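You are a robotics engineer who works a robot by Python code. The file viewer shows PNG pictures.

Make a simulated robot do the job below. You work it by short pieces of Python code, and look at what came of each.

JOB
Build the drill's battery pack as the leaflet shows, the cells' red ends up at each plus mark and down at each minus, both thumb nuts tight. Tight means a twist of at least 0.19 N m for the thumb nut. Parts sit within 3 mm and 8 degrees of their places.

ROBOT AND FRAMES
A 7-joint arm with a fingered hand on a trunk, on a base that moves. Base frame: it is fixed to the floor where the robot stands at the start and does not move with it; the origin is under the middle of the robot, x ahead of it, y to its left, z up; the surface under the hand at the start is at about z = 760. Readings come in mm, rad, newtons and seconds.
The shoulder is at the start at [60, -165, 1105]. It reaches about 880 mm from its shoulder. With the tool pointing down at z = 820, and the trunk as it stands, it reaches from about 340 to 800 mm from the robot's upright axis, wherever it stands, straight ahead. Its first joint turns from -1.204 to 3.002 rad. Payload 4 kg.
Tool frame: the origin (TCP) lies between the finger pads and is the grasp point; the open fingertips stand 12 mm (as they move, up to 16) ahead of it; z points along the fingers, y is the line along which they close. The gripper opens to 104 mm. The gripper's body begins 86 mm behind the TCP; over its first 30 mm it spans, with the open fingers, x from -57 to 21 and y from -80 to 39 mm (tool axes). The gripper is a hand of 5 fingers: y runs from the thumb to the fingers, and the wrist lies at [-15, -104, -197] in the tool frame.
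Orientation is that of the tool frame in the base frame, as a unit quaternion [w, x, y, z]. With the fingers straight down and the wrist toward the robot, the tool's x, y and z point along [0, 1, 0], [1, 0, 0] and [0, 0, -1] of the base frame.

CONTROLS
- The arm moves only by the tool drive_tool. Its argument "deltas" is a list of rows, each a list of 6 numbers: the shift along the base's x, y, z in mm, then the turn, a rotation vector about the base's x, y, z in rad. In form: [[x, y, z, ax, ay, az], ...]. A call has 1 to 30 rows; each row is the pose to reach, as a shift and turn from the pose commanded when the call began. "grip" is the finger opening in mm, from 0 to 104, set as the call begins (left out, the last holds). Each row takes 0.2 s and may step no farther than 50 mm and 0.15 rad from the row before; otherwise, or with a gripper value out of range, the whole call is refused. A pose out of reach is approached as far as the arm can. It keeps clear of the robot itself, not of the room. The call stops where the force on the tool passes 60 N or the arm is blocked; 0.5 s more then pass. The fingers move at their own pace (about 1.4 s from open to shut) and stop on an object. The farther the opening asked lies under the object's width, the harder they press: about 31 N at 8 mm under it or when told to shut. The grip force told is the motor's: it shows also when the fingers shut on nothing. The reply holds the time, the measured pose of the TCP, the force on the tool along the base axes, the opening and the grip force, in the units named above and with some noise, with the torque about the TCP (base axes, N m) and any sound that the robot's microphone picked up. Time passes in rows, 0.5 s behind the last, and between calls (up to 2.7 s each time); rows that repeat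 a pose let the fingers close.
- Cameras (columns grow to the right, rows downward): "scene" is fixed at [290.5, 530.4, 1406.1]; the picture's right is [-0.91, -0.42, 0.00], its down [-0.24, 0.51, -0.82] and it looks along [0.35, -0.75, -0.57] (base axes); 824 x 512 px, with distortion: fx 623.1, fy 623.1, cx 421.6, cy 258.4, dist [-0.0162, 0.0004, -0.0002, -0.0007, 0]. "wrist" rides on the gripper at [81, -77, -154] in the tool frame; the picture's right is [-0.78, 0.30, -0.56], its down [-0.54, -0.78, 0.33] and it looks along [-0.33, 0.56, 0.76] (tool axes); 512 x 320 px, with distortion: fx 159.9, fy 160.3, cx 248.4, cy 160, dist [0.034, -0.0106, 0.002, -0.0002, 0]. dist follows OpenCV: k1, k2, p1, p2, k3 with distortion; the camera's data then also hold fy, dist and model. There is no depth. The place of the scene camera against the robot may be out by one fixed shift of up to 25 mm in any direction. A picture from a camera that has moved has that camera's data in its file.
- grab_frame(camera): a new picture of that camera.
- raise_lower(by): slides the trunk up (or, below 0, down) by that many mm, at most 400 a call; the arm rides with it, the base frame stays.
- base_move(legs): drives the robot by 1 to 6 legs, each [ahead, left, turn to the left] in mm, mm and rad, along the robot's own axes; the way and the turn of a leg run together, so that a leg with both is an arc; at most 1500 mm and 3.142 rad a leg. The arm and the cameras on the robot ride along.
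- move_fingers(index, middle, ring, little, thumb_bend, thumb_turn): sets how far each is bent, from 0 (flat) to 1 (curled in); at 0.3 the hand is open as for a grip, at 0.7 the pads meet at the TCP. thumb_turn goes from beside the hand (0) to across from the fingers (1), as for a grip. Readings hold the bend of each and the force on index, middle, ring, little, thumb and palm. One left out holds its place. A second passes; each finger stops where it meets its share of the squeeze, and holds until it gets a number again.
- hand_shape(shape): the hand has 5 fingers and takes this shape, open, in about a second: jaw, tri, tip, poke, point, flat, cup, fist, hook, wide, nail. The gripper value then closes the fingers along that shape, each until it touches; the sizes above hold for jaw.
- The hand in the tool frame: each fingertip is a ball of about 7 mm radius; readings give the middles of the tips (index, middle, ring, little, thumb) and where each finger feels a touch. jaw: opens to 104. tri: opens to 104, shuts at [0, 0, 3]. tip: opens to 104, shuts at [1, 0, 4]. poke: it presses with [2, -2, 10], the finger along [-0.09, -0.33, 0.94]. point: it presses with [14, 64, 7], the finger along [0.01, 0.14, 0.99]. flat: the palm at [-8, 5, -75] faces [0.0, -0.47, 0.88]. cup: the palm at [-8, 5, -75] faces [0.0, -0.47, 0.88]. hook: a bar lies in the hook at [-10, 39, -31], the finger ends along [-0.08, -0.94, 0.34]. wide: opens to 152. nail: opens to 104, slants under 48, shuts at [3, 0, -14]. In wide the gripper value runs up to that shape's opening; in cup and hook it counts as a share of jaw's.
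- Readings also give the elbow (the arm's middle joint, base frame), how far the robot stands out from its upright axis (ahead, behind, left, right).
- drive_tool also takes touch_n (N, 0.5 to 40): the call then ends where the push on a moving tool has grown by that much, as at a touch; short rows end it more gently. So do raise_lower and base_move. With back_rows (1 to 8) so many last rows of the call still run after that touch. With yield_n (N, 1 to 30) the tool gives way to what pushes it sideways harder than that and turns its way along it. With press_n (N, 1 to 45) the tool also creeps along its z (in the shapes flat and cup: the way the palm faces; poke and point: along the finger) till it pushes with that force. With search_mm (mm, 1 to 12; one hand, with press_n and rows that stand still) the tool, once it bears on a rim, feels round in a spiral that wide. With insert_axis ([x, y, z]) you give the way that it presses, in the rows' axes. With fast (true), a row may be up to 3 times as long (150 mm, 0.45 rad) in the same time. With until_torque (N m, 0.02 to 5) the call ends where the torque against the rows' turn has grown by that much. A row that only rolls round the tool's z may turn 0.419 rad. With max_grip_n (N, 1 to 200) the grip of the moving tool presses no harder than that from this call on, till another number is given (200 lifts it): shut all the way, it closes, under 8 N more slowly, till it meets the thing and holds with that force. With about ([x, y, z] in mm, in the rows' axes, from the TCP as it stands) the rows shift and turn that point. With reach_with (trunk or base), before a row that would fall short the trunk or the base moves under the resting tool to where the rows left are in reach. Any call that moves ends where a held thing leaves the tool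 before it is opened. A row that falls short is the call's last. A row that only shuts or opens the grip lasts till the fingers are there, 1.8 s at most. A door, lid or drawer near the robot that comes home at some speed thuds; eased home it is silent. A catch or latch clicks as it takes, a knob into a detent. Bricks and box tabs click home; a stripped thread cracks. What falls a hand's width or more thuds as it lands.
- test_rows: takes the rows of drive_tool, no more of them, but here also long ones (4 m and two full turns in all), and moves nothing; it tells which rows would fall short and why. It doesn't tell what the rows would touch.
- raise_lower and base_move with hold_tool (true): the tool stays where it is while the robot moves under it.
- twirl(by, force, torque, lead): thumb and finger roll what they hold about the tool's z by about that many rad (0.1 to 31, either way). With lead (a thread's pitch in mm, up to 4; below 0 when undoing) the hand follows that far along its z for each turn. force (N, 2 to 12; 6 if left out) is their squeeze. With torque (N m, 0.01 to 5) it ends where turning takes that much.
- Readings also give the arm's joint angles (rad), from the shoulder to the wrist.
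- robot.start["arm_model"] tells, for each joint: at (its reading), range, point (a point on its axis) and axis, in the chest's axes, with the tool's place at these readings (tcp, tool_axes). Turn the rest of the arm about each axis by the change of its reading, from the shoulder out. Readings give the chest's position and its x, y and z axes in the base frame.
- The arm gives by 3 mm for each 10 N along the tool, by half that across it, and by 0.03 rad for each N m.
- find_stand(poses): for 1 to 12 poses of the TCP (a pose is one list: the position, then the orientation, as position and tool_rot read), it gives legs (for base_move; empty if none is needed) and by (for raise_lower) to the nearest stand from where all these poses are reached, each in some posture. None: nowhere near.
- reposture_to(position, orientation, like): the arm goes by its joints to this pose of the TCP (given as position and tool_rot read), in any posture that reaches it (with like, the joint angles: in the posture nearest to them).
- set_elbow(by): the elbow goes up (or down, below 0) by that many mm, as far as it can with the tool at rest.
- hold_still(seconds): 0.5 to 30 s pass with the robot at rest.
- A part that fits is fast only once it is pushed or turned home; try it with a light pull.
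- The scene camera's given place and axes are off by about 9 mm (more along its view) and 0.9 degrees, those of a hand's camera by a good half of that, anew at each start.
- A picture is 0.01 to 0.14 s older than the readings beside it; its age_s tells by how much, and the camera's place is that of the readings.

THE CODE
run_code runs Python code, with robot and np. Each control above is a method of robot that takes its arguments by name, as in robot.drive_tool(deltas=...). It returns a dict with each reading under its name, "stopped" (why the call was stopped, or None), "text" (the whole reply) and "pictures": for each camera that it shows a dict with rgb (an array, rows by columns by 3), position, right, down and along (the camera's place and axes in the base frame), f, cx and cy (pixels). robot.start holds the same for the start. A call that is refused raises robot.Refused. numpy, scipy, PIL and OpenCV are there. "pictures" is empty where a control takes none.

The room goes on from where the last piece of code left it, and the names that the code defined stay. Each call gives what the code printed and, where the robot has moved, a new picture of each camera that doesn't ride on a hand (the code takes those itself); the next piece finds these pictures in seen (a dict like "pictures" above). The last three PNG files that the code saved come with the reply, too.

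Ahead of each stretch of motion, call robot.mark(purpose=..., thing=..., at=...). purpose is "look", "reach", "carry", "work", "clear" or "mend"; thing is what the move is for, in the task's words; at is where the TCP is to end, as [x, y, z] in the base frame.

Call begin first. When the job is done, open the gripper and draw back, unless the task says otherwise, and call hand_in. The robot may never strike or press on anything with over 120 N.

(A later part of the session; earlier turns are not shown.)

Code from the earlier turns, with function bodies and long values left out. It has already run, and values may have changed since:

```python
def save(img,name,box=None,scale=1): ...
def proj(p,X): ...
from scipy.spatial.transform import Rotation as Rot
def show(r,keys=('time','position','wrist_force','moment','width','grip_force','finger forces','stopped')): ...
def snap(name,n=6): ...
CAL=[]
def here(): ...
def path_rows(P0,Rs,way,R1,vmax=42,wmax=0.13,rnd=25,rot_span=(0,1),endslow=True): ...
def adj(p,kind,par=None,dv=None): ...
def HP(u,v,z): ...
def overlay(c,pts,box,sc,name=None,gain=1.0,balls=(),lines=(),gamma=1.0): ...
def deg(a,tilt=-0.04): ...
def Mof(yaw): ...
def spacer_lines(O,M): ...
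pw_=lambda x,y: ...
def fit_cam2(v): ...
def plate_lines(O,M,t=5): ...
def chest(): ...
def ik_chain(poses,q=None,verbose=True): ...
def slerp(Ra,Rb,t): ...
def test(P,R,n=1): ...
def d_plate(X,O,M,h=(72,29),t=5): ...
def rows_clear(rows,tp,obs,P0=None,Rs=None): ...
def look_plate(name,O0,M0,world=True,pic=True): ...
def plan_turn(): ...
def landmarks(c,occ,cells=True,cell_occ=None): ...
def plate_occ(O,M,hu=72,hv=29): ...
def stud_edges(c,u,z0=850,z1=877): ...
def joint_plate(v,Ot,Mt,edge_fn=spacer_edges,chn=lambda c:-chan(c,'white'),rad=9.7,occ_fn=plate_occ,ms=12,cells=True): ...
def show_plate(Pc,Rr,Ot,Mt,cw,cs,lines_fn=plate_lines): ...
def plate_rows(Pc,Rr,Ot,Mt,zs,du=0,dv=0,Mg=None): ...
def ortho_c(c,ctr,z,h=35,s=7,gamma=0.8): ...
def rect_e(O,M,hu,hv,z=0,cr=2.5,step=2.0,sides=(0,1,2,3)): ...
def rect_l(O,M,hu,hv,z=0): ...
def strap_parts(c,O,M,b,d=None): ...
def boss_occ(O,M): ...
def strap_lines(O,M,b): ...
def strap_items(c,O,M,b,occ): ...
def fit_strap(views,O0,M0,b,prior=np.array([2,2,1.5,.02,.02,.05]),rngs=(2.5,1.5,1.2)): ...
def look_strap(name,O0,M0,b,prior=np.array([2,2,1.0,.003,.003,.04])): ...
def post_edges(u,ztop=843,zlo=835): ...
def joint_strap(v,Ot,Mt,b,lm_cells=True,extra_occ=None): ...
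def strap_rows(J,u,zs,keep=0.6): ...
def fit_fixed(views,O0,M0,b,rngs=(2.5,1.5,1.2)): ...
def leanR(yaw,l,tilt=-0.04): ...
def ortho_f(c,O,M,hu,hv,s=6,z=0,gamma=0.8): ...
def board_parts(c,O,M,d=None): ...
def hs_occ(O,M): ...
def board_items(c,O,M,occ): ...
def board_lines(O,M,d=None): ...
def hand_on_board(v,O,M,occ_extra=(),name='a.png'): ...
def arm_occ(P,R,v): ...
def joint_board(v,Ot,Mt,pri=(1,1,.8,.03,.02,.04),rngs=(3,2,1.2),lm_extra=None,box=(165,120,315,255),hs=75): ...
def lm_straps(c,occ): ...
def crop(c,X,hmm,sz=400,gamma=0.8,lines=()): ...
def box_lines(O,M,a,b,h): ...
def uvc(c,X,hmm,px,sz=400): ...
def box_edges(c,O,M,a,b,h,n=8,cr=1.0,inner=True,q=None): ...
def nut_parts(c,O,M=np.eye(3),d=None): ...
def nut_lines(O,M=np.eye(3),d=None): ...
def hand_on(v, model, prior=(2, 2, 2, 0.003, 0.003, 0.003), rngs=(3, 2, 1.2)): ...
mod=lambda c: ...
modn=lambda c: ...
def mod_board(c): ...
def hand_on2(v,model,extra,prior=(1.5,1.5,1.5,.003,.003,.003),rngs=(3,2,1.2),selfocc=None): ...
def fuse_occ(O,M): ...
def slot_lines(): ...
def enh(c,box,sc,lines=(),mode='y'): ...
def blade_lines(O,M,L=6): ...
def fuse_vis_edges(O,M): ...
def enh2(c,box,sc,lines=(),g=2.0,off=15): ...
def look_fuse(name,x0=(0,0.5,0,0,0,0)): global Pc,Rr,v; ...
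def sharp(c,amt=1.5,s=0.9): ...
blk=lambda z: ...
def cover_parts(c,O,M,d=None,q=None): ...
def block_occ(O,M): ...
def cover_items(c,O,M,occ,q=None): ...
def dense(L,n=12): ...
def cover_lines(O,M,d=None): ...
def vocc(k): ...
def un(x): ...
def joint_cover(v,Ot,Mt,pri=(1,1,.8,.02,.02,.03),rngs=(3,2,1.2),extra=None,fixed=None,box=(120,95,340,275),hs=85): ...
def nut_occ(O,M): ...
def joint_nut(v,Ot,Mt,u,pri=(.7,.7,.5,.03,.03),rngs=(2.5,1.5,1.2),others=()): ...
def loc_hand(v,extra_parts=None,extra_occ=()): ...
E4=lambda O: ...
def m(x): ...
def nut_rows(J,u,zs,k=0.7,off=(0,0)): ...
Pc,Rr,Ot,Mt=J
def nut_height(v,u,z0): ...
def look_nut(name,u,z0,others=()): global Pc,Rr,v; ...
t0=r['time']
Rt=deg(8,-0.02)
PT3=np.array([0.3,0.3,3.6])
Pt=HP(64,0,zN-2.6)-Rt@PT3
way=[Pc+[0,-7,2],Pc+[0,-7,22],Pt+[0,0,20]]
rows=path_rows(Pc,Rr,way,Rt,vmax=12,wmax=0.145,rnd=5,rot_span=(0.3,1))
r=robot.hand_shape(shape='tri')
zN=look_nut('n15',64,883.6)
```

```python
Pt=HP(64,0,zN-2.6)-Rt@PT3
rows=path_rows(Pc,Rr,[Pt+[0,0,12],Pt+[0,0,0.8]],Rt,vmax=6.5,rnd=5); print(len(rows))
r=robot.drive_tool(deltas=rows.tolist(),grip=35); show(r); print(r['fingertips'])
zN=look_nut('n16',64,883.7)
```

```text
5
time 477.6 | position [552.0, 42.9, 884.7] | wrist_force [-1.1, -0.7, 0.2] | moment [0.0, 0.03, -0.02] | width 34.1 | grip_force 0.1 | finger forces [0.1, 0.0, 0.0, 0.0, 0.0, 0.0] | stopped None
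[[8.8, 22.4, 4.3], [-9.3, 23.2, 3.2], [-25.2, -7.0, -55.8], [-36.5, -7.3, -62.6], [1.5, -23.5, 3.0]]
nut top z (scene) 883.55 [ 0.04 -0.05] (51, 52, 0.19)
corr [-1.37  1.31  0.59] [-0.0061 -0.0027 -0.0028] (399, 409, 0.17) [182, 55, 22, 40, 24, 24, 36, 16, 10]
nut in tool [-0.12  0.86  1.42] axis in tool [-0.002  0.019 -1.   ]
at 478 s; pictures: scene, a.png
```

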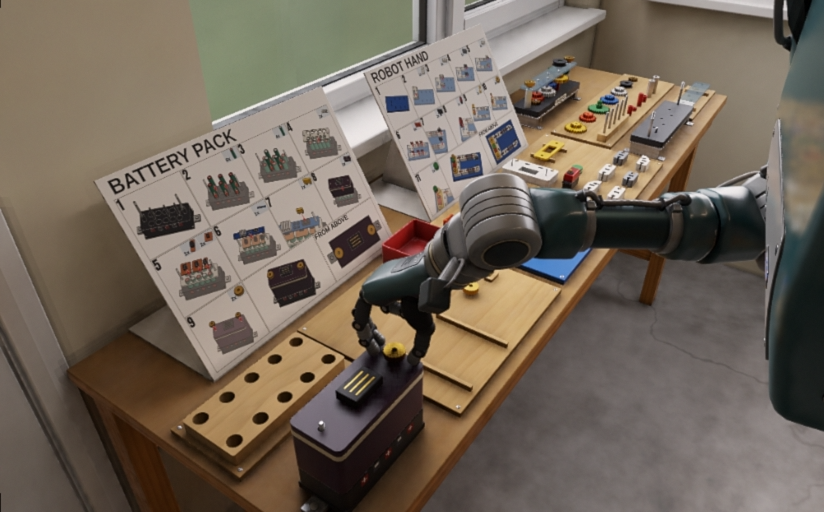

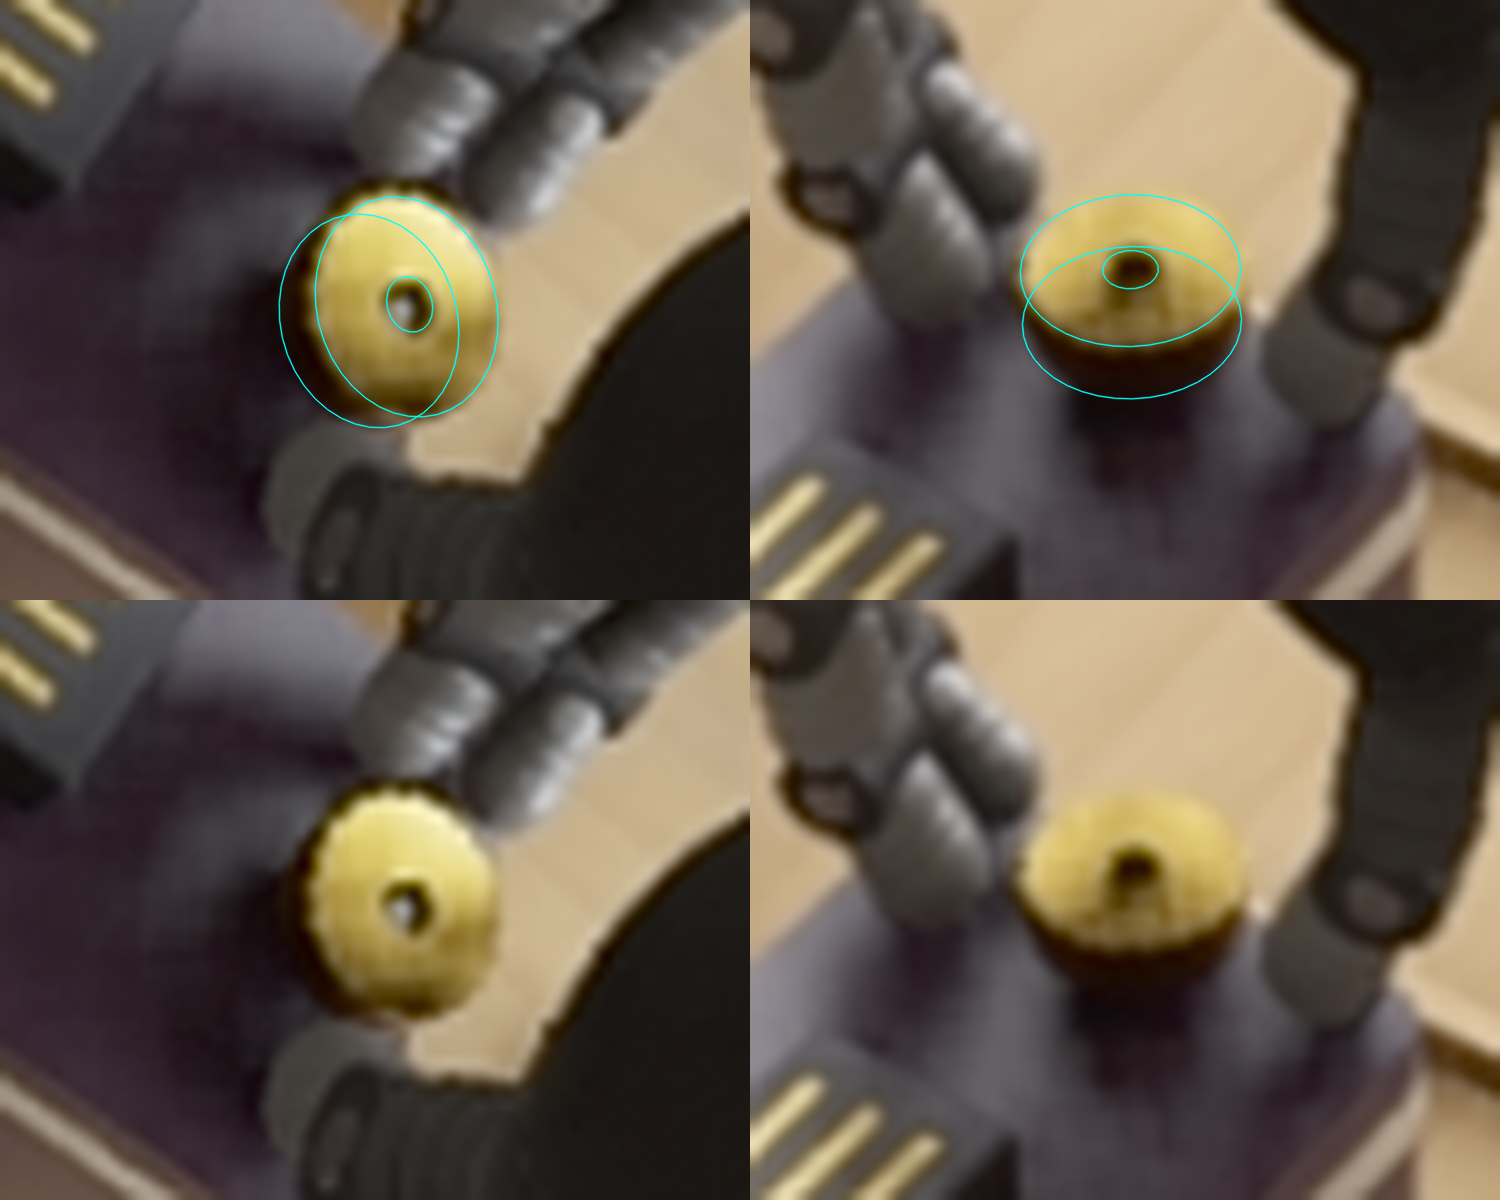

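```python
robot.mark(purpose='work',thing='thumb nut',at=list(np.round(Pt,1)))
r=robot.drive_tool(deltas=[[0,0,-0.6,0,0,0]]*5,grip=0,max_grip_n=25); show(r); print(r['fingertips'])
```

```text
time 479.9 | position [551.6, 41.1, 882.3] | wrist_force [-0.8, -5.6, 0.7] | moment [0.05, -0.01, -0.01] | width 12.5 | grip_force 25.0 | finger forces [15.3, 14.1, 0.0, 0.0, 20.6, 0.0] | stopped None
   >> mean force: [-0.6, -2.42, 0.24] / touch: [[9.0, 9.9, 4.1], [-6.0, 5.5, 2.1], -, -, [1.9, -12.6, 2.1]]
[[10.9, 14.3, 3.9], [-10.5, 7.8, 1.8], [-24.6, -5.8, -65.6], [-37.0, -6.1, -70.8], [0.5, -17.2, 2.1]]
at 480 s; pictures: scene
```

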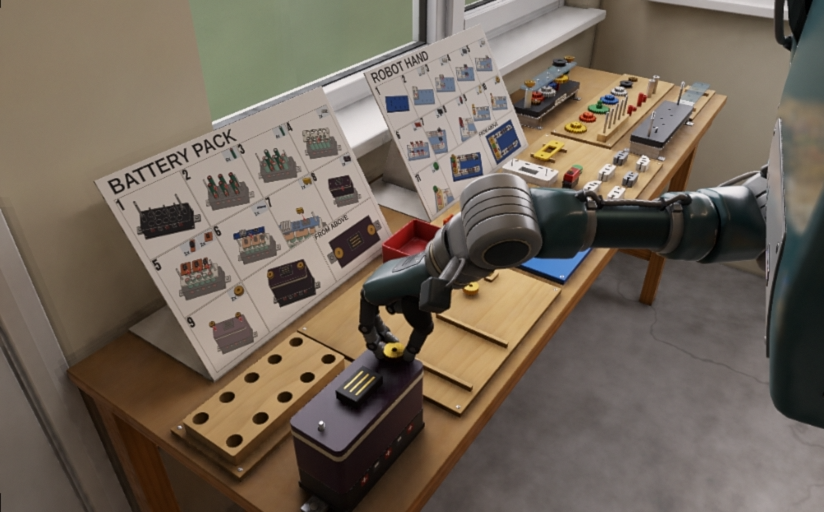

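```python
import inspect
print(r['text'])
V=snap('t1',1)
```

```text
time: 479.9
position: [551.6, 41.1, 882.3]
tool_rot: [0.006, 0.717, 0.697, 0.006]
wrist_force: [-0.8, -5.6, 0.7]
mean force: [-0.6, -2.42, 0.24]
moment: [0.05, -0.01, -0.01]
width: 12.5
grip_force: 25.0
shape: tri
bend: [0.64, 0.7, 1.0, 1.0, 0.62, 1.0]
finger forces: [15.3, 14.1, 0.0, 0.0, 20.6, 0.0]
fingertips: [[10.9, 14.3, 3.9], [-10.5, 7.8, 1.8], [-24.6, -5.8, -65.6], [-37.0, -6.1, -70.8], [0.5, -17.2, 2.1]]
touch: [[9.0, 9.9, 4.1], [-6.0, 5.5, 2.1], -, -, [1.9, -12.6, 2.1]]
joint angles: [-0.182, 0.63, -0.377, 2.159, 0.08, -1.171, 0.702]
elbow: [179.6, -142.7, 1056.5]
joints allow a turn about the tool's z of: [1.745, -4.189]
trunk travel left (down, up): [-830.0, 80.0]
robot x, y, heading: [151.2, 215.6, -0.003]
stands out: [452.0, 240.0, 240.0, 440.0]
chest position: [149.1, 210.2, 1336.1]
chest axes: [[1.0, -0.0007, -0.0006], [0.0007, 1.0, 0.0036], [0.0006, -0.0036, 1.0]]
at 480 s; pictures: none, as the robot has not moved
```

```python
z=look_nut('t2',64,883.6)
print(Pc, here()[0]); print(HP(64,0,883.6))
```

```text
nut top z (scene) 883.70 [ 0.03 -0.04] (45, 45, 0.19)
corr [-1.52  3.04  1.76] [-0.004  -0.0021 -0.0023] (388, 405, 0.17) [189, 56, 17, 40, 24, 24, 29, 16, 10]
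nut in tool [2.57 0.65 0.58] axis in tool [-0.004  0.019 -1.   ]
[550.20988723  44.19623347 884.27225535] [551.72641128  41.15536359 882.50835255]
[550.9441422   46.74369945 883.6       ]
at 480 s; pictures: a.png
```

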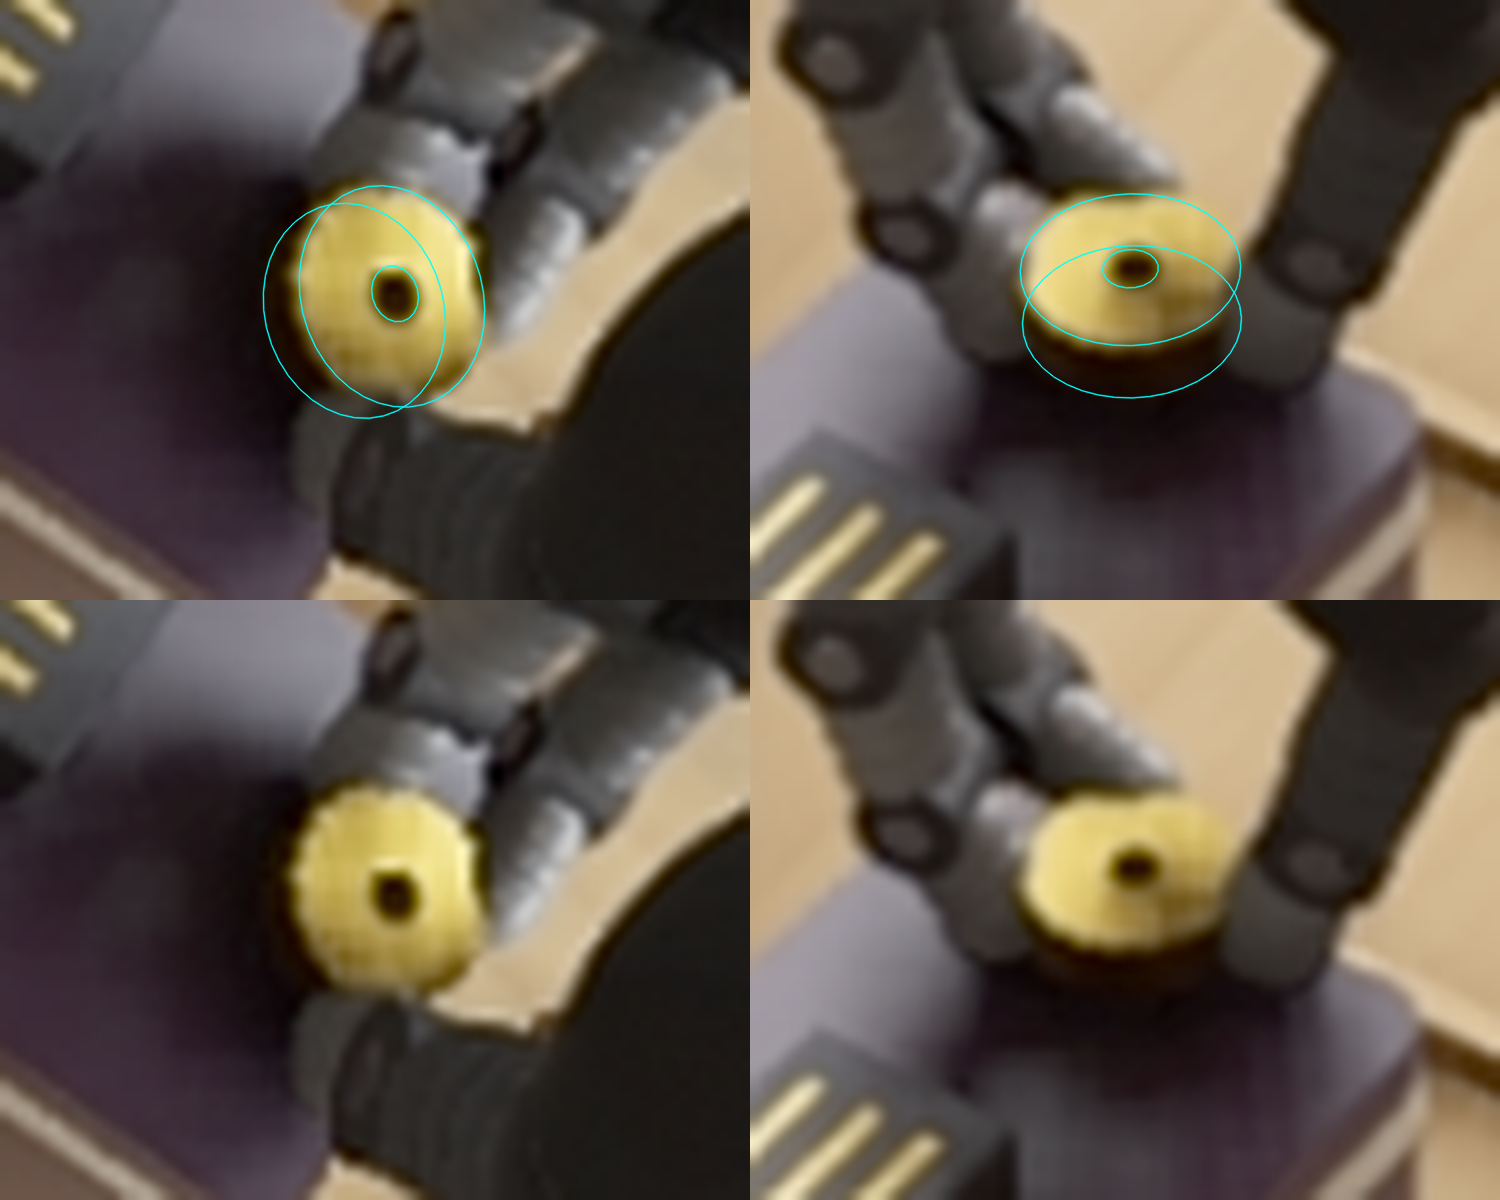

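```python
P0,R0=here()
ab=R0@np.array([2.7,0.3,0]); ab[2]=0
robot.mark(purpose='work',thing='right thumb nut',at=np.round(P0,1).tolist())
rows=[[0,-0.8*min(1,(i+1)/4),0,0,0,-0.03*(i+1)] for i in range(28)]
r=robot.drive_tool(deltas=rows,about=ab.tolist(),until_torque=0.22)
print(r['text'])
P1,R1=here(); print('turned',Rot.from_matrix(R1@R0.T).as_rotvec())
V=snap('t3',4)
cw=adj(V['w'],'w'); cs=adj(V['s'],'s'); q=proj(cs,HP(64,0,878))[0].astype(int)
save(np.hstack([overlay(cw,[],(205,160,280,220),10,lines=[],gamma=0.65),overlay(cs,[],(q[0]-37,q[1]-30,q[0]+38,q[1]+30),10,lines=[],gamma=0.65)]),'a.png')
```

```text
time: 485.3
position: [548.8, 36.9, 882.8]
tool_rot: [0.012, 0.86, 0.51, 0.0]
wrist_force: [-5.7, -6.0, 1.5]
moment: [0.0, -0.04, 0.17]
width: 12.1
grip_force: 25.0
shape: tri
bend: [0.65, 0.71, 1.0, 1.0, 0.62, 1.0]
finger forces: [18.6, 1.5, 0.0, 0.0, 23.6, 0.1]
fingertips: [[2.9, 14.0, 3.4], [-9.1, 4.6, 1.5], [-25.1, -4.9, -66.1], [-37.2, -5.2, -71.4], [-1.9, -14.7, 2.6]]
touch: [[3.7, 10.8, 4.4], [-4.2, 4.5, 2.4], -, -, [0.9, -12.4, 2.8]]
joint angles: [-0.183, 0.37, -0.356, 2.143, -0.279, -1.454, 0.962]
elbow: [171.2, -67.3, 1018.7]
joints allow a turn about the tool's z of: [1.222, -4.712]
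trunk travel left (down, up): [-830.0, 80.0]
robot x, y, heading: [151.2, 215.7, -0.003]
stands out: [443.0, 240.0, 240.0, 355.0]
chest position: [148.4, 209.8, 1335.6]
chest axes: [[1.0, 0.0003, 0.0], [-0.0003, 1.0, 0.0031], [0.0, -0.0031, 1.0]]
stopped in row 17: the torque grew by the amount asked; the commanded pose is now the measured one
turned [-0.01166261 -0.00152674 -0.47322079]
at 485 s; pictures: scene, a.png
```

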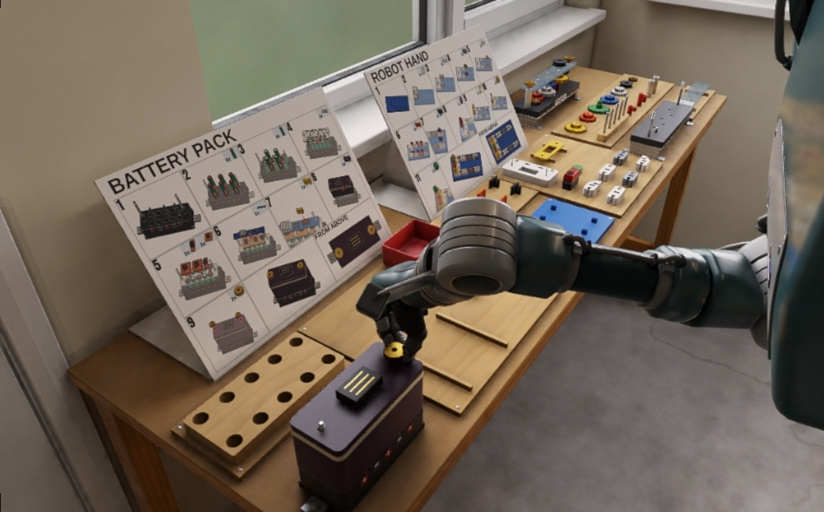

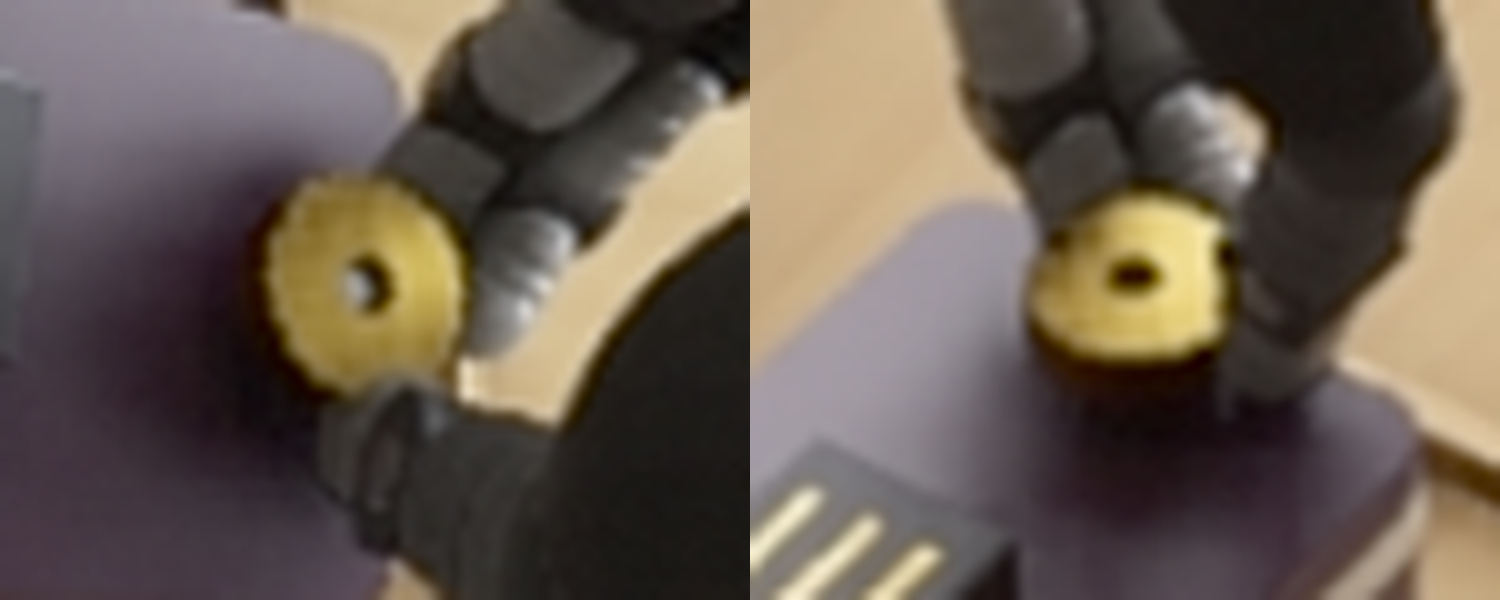

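```python
V=snap('t4',4)
print(V['r'].get('text',V['r']))
print(r.keys())
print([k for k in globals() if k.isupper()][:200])
z=look_nut('t5',64,883.6)
```

```text
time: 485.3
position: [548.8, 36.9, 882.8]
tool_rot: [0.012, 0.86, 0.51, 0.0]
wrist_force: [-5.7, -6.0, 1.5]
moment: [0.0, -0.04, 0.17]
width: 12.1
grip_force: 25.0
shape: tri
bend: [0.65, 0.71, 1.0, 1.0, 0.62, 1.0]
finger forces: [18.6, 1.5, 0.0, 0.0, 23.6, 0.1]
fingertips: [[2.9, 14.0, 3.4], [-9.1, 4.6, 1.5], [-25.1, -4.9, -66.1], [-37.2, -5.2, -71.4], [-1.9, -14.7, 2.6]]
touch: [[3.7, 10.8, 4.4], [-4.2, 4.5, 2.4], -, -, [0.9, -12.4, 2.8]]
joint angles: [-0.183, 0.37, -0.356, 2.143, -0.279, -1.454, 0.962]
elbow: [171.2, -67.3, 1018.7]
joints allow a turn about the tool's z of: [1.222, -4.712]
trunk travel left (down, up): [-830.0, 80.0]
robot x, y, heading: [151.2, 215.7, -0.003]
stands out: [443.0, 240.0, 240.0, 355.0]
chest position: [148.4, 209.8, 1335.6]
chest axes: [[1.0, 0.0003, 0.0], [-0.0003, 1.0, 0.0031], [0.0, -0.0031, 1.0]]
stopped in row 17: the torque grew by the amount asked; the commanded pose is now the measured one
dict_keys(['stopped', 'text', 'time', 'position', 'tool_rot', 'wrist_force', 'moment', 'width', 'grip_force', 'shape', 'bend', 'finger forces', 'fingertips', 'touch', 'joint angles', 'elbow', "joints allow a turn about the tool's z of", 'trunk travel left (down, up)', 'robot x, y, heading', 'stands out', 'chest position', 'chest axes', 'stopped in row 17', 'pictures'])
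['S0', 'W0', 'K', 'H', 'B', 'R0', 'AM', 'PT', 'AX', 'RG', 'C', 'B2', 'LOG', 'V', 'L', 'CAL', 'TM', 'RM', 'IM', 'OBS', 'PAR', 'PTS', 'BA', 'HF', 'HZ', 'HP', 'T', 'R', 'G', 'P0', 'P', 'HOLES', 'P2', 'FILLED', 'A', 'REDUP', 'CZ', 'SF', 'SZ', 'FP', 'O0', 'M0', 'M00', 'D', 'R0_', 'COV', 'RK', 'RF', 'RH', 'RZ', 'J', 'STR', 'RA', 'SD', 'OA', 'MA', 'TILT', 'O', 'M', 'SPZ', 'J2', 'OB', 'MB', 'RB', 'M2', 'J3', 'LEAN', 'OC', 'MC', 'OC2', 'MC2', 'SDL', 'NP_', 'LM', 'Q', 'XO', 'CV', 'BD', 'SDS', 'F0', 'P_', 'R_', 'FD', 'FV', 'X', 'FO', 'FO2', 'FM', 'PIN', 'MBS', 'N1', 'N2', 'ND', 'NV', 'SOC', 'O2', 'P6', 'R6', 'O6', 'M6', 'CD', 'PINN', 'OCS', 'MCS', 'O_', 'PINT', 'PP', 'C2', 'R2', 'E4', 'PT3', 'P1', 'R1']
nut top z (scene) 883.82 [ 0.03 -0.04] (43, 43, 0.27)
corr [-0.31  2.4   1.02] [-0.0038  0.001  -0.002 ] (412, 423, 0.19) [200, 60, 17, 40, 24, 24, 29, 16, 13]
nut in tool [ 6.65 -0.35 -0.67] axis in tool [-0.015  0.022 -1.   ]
at 485 s; pictures: a.png
```

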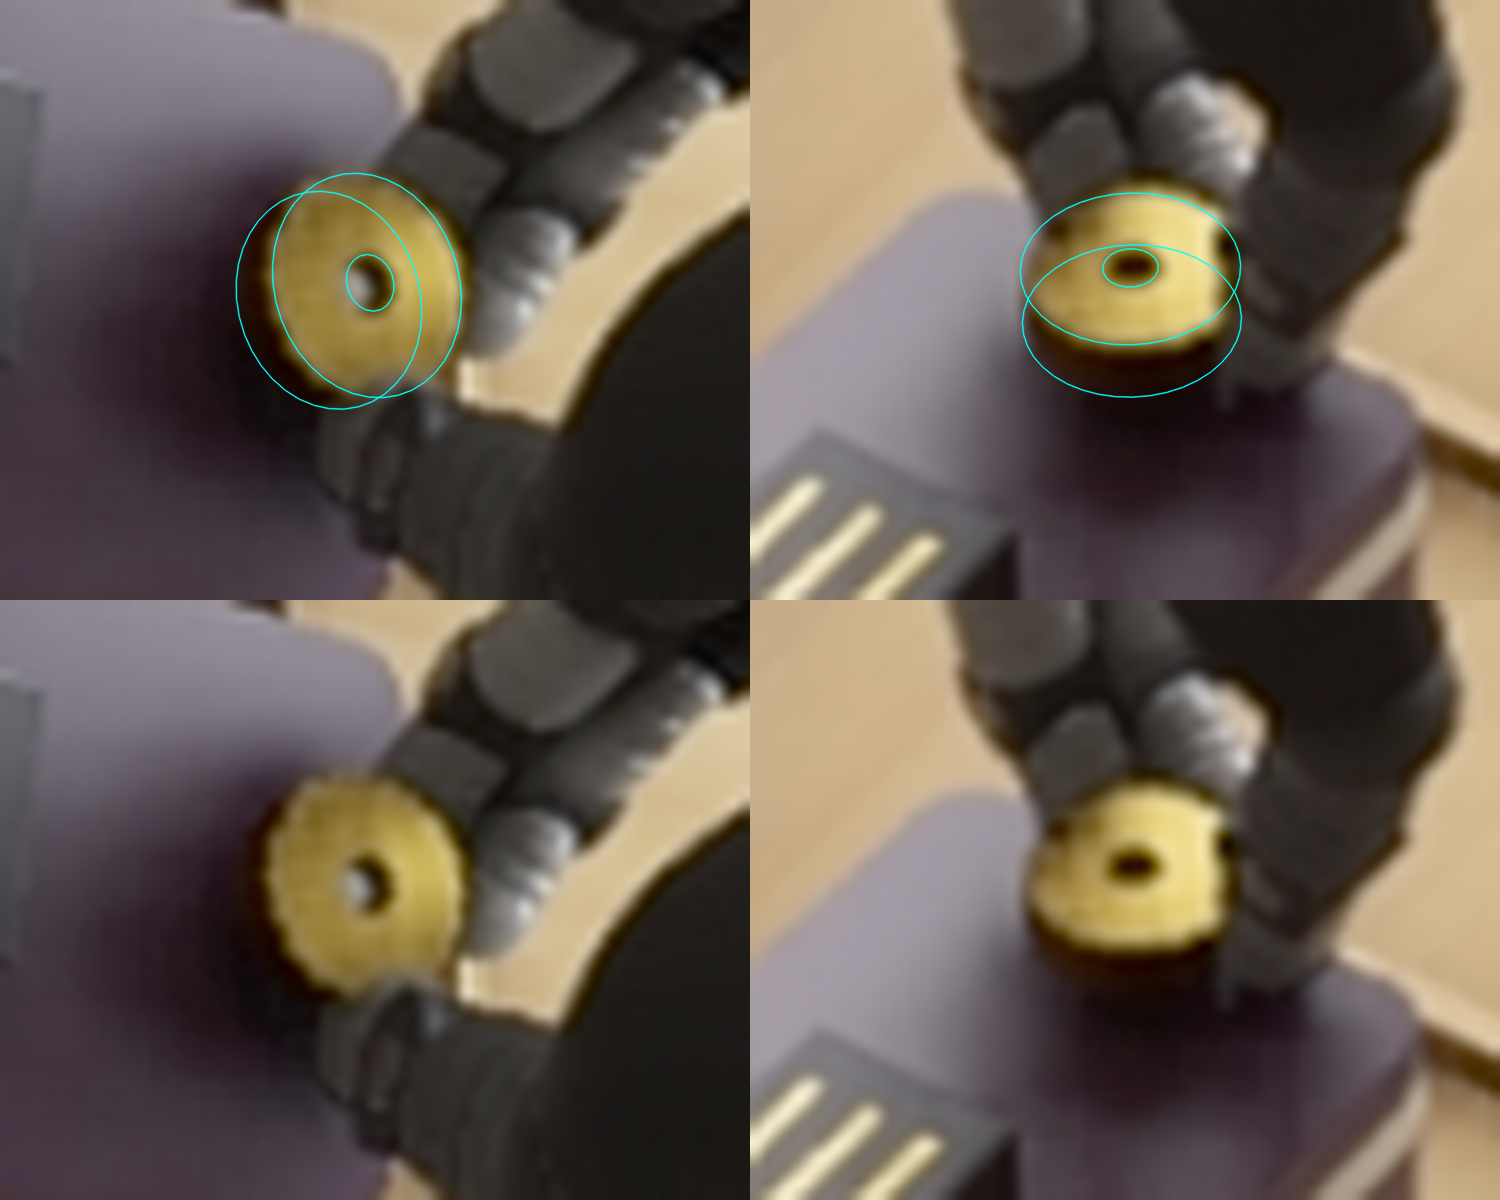

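```python
for nm in ['V','CAL','OBS','VS','views']:
    if nm in globals():
        o=globals()[nm]; print(nm,type(o),len(o), (list(o.keys())[-30:] if isinstance(o,dict) else type(o[-1])))
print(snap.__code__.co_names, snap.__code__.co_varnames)
print(CAL[-1] if len(str(CAL[-1]))<1500 else str(CAL[-1])[:1500])
import os; print(sorted(os.listdir('.'))[-60:])
```

```text
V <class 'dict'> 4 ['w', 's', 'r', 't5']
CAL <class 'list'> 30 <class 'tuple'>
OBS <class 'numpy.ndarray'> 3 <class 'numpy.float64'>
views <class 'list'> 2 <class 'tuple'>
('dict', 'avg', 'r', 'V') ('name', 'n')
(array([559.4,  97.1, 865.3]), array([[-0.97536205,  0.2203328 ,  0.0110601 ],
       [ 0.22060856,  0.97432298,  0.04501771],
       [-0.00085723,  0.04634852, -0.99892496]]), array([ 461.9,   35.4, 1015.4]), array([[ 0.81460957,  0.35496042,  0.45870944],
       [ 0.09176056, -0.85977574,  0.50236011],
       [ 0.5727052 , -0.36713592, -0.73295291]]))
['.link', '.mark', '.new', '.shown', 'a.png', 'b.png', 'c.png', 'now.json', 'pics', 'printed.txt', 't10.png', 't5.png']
at 485 s; pictures: none, as the robot has not moved
```

```python
from scipy.spatial.transform import Rotation as Rot
def poseq(r):
    q=r['tool_rot']; return np.array(r['position'],float),Rot.from_quat([q[1],q[2],q[3],q[0]]).as_matrix()
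P0,R0=here()
NUTraw=P0+R0@np.array([6.7,-0.6,0])
def twist(r):
    P,R=poseq(r); F=np.array(r['wrist_force']); M=np.array(r['moment']); d=(NUTraw-P)/1000
    Mn=M[2]-(d[0]*F[1]-d[1]*F[0])
    print('t',r['time'],'twist %.3f'%Mn,'Mz',M[2],'F tool',np.round(R.T@F,1),'nut in tool',np.round(R.T@(NUTraw-P),1),'ff',r['finger forces'],'\n   tips',[r['fingertips'][i] for i in(0,1,4)],'touch',r['touch'],'|',r['stopped'],[l for l in r['text'].split('\n') if 'sound' in l or 'heard' in l])
    return Mn
twist(r)
ab=NUTraw-P0; ab[2]=0; xt=R0[:,0].copy(); xt[2]=0
rows=[list(xt*0.6*(i+1))+[0,0,-0.01*(i+1)] for i in range(10)]
r=robot.drive_tool(deltas=rows,about=ab.tolist(),until_torque=0.11)
twist(r)
v=snap('t6',4)
cw=adj(v['w'],'w'); cs=adj(v['s'],'s'); q=proj(cs,HP(64,0,878))[0].astype(int)
save(np.hstack([overlay(cw,[],(205,160,280,220),10,lines=[],gamma=0.65),overlay(cs,[],(q[0]-37,q[1]-30,q[0]+38,q[1]+30),10,lines=[],gamma=0.65)]),'a.png')
```

```text
t 485.3 twist 0.140 Mz 0.17 F tool [-8.  -2.1 -1.4] nut in tool [ 7.8 -1.7  0.5] ff [18.6, 1.5, 0.0, 0.0, 23.6, 0.1] 
   tips [[2.9, 14.0, 3.4], [-9.1, 4.6, 1.5], [-1.9, -14.7, 2.6]] touch [[3.7, 10.8, 4.4], [-4.2, 4.5, 2.4], None, None, [0.9, -12.4, 2.8]] | stopped in row 17: the torque grew by the amount asked; the commanded pose is now the measured one []
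t 487.4 twist -0.176 Mz -0.14 F tool [-28.7   4.   -2.4] nut in tool [11.8 -2.9  1.1] ff [26.3, 0.0, 0.1, 0.0, 26.3, 0.0] 
   tips [[6.5, 12.2, 4.4], [-11.3, -1.2, -2.1], [-4.1, -8.1, 0.0]] touch [[8.9, 9.1, 5.2], None, None, None, [-2.6, -4.5, -0.6]] | None []
at 487 s; pictures: scene, a.png
```

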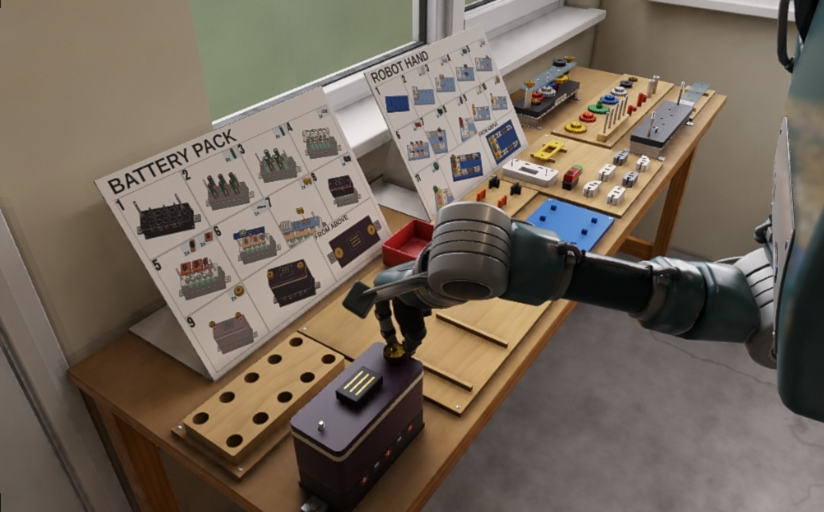

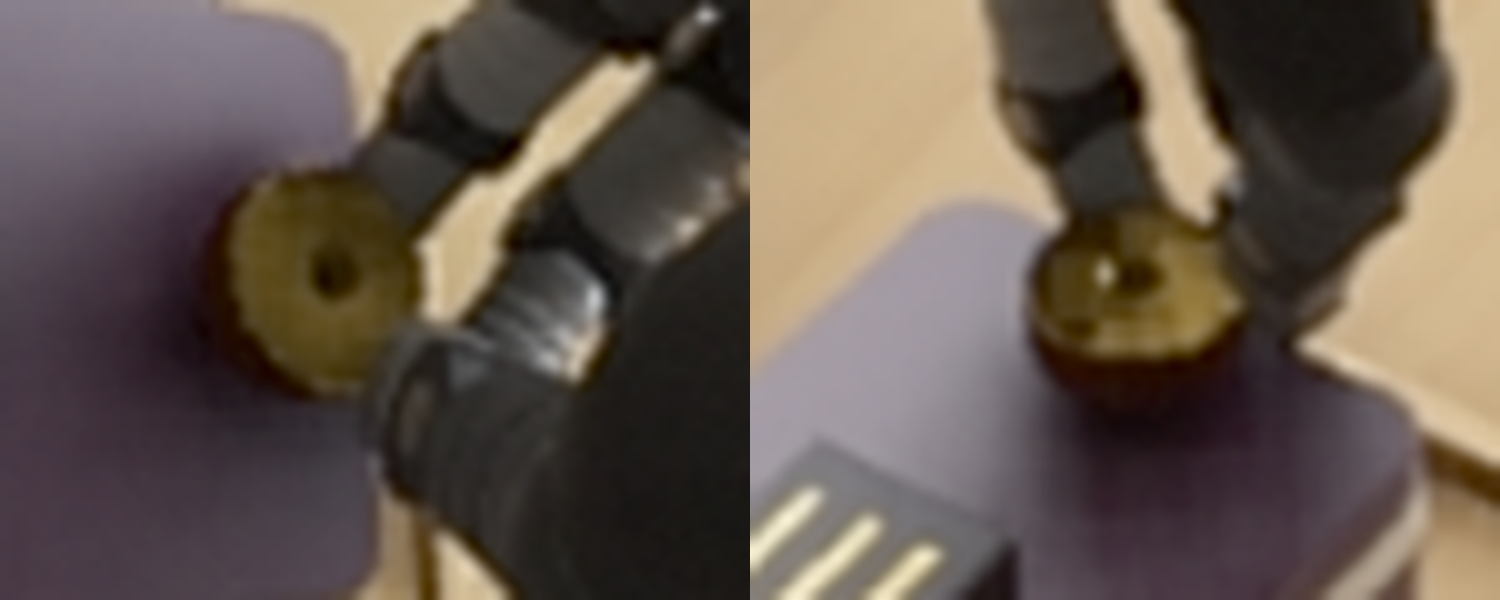

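```python
P0,R0=here()
robot.mark(purpose='mend',thing='right thumb nut',at=np.round(NUTraw,1).tolist())
r=robot.drive_tool(deltas=[[0]*6]*3,grip=37)
twist(r); print(r['text'])
z=look_nut('t7',64,883.6)
```

```text
t 490.6 twist -0.145 Mz -0.01 F tool [-1.5 -9.2 -1.4] nut in tool [14.9  1.6 -0. ] ff [4.6, 0.0, 0.0, 0.0, 15.0, 0.0] 
   tips [[9.0, 17.0, 3.2], [-8.5, 9.0, -2.5], [-0.7, -29.4, 2.7]] touch [[9.7, 12.7, 2.7], None, None, None, [2.1, -31.9, 11.4]] | None []
time: 490.6
position: [541.1, 33.3, 882.6]
tool_rot: [0.015, 0.889, 0.457, -0.011]
wrist_force: [-8.3, 4.2, 1.3]
mean force: [0.83, -3.63, 1.67]
moment: [0.1, 0.11, -0.01]
width: 31.2
grip_force: 0.0
shape: tri
bend: [0.64, 0.71, 0.97, 0.98, 0.58, 1.0]
finger forces: [4.6, 0.0, 0.0, 0.0, 15.0, 0.0]
fingertips: [[9.0, 17.0, 3.2], [-8.5, 9.0, -2.5], [-24.8, -7.2, -59.1], [-36.2, -8.1, -64.7], [-0.7, -29.4, 2.7]]
touch: [[9.7, 12.7, 2.7], -, -, -, [2.1, -31.9, 11.4]]
joint angles: [-0.182, 0.316, -0.349, 2.131, -0.358, -1.531, 1.016]
elbow: [167.9, -49.5, 1012.2]
joints allow a turn about the tool's z of: [1.222, -4.887]
trunk travel left (down, up): [-830.0, 80.0]
robot x, y, heading: [148.7, 211.9, -0.003]
stands out: [441.0, 240.0, 240.0, 334.0]
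chest position: [146.6, 213.9, 1335.6]
chest axes: [[1.0, 0.0016, 0.0011], [-0.0016, 1.0, 0.001], [-0.0011, -0.001, 1.0]]
nut top z (scene) 883.51 [ 0.03 -0.03] (47, 52, 0.34)
corr [-0.27  1.33 -1.19] [-0.0008 -0.0039  0.003 ] (418, 434, 0.25) [200, 58, 23, 40, 23, 24, 36, 16, 14]
nut in tool [13.56  0.88 -3.4 ] axis in tool [-0.028  0.02  -0.999]
at 491 s; pictures: scene, a.png
```

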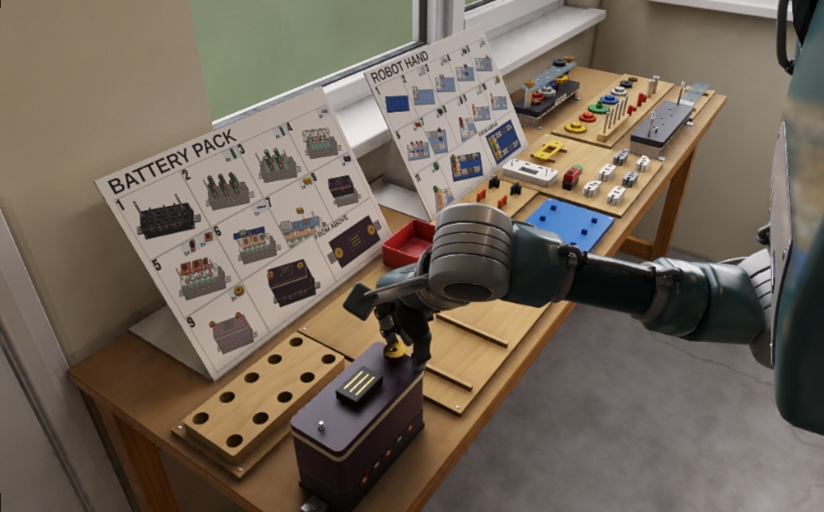

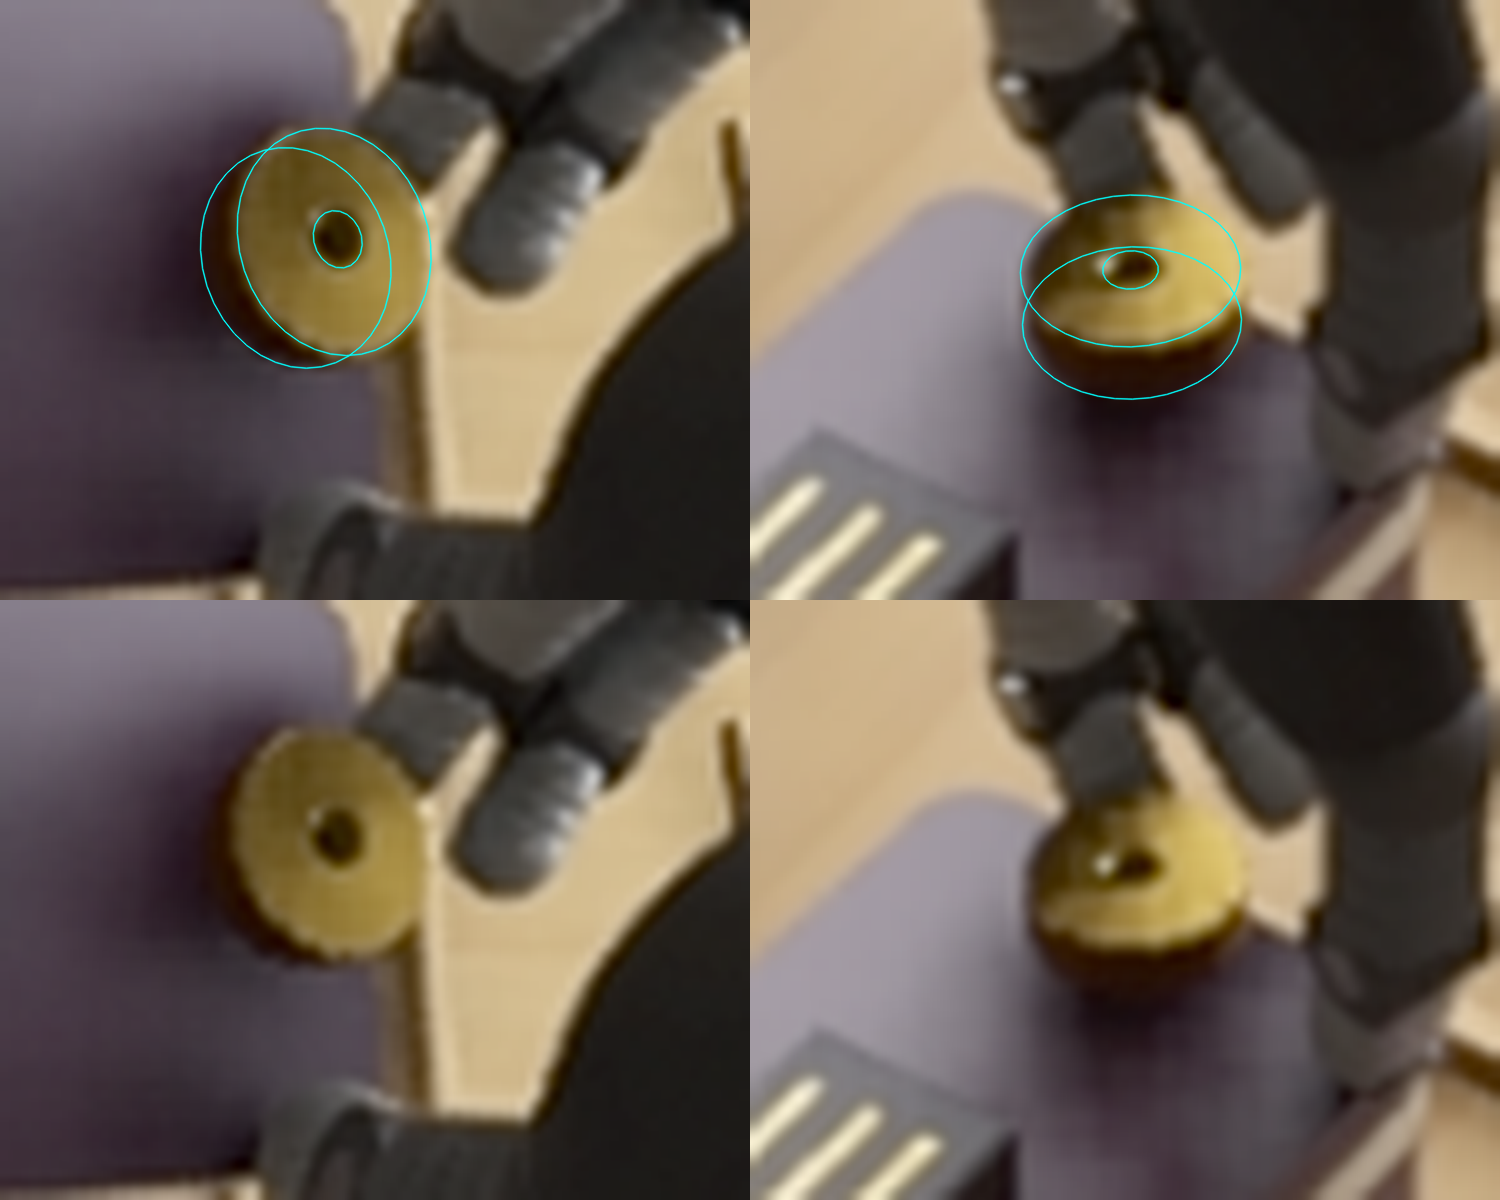

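```python
r=robot.drive_tool(deltas=[[0,0,0,0,0,0],[0,0,1.5,0,0,0],[0,0,4,0,0,0],[0,0,6,0,0,0],[0,0,6,0,0,0],[0,0,6,0,0,0]],grip=42)
twist(r); print(r['text'])
z=look_nut('t8',64,883.6)
```

```text
Traceback (most recent call last):
  File "code194", line 2, in <module>
    twist(r); print(r['text'])
    ~~~~~^^^
  File "code192", line 9, in twist
    print('t',r['time'],'twist %.3f'%Mn,'Mz',M[2],'F tool',np.round(R.T@F,1),'nut in tool',np.round(R.T@(NUTraw-P),1),'ff',r['finger forces'],'\n   tips',[r['fingertips'][i] for i in(0,1,4)],'touch',r['touch'],'|',r['stopped'],[l for l in r['text'].split('\n') if 'sound' in l or 'heard' in l])
                                                                                                                                                                                                       ~^^^^^^^^^
KeyError: 'touch'
at 493 s; pictures: scene
```

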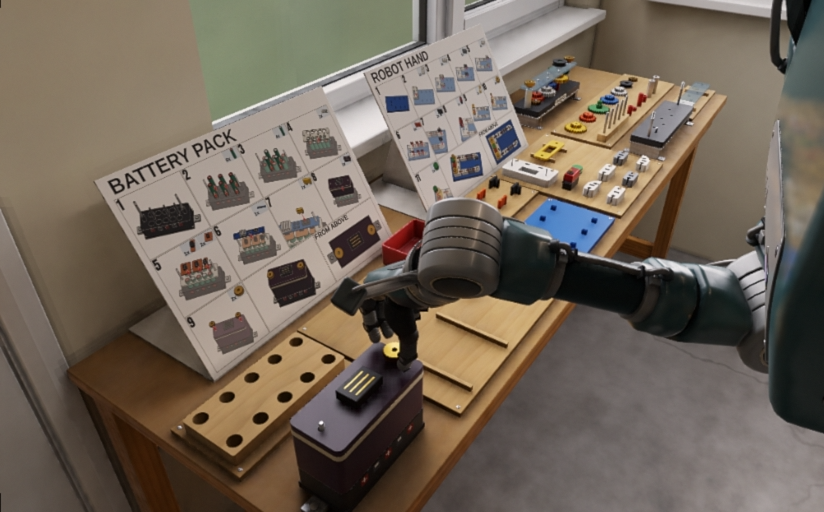

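```python
print(r['text'])
z=look_nut('t8',64,883.6)
print(here()[0],Pc)
```

```text
time: 492.6
position: [552.8, 43.8, 889.1]
tool_rot: [0.01, 0.886, 0.464, 0.0]
wrist_force: [-0.9, 0.3, -0.6]
mean force: [0.17, 0.01, 0.06]
moment: [0.04, 0.01, -0.02]
width: 41.1
grip_force: 0.0
shape: tri
bend: [0.54, 0.54, 0.95, 0.96, 0.55, 1.0]
finger forces: [0.1, 0.0, 0.0, 0.1, 0.1, 0.0]
fingertips: [[9.0, 27.5, 4.3], [-8.0, 28.3, 4.3], [-25.0, -6.9, -55.1], [-35.9, -7.7, -62.4], [0.3, -29.3, 2.9]]
joint angles: [-0.155, 0.297, -0.36, 2.135, -0.354, -1.536, 1.002]
elbow: [178.4, -42.7, 1011.6]
joints allow a turn about the tool's z of: [1.222, -4.887]
trunk travel left (down, up): [-830.0, 80.0]
robot x, y, heading: [149.0, 211.9, -0.003]
stands out: [456.0, 240.0, 240.0, 328.0]
chest position: [151.3, 211.7, 1335.2]
chest axes: [[1.0, 0.0019, -0.0007], [-0.0019, 1.0, 0.0022], [0.0007, -0.0022, 1.0]]
nut top z (scene) 883.78 [ 0.03 -0.03] (37, 37, 0.2)
corr [-0.14  2.7   0.74] [-0.0057  0.0017 -0.0013] (428, 434, 0.18) [200, 57, 25, 40, 23, 23, 36, 16, 14]
nut in tool [-2.24 -0.28  5.9 ] axis in tool [-0.014  0.019 -1.   ]
[552.54985539  45.85073103 888.91103483] [552.41034651  48.5554135  889.64751816]
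at 493 s; pictures: a.png
```

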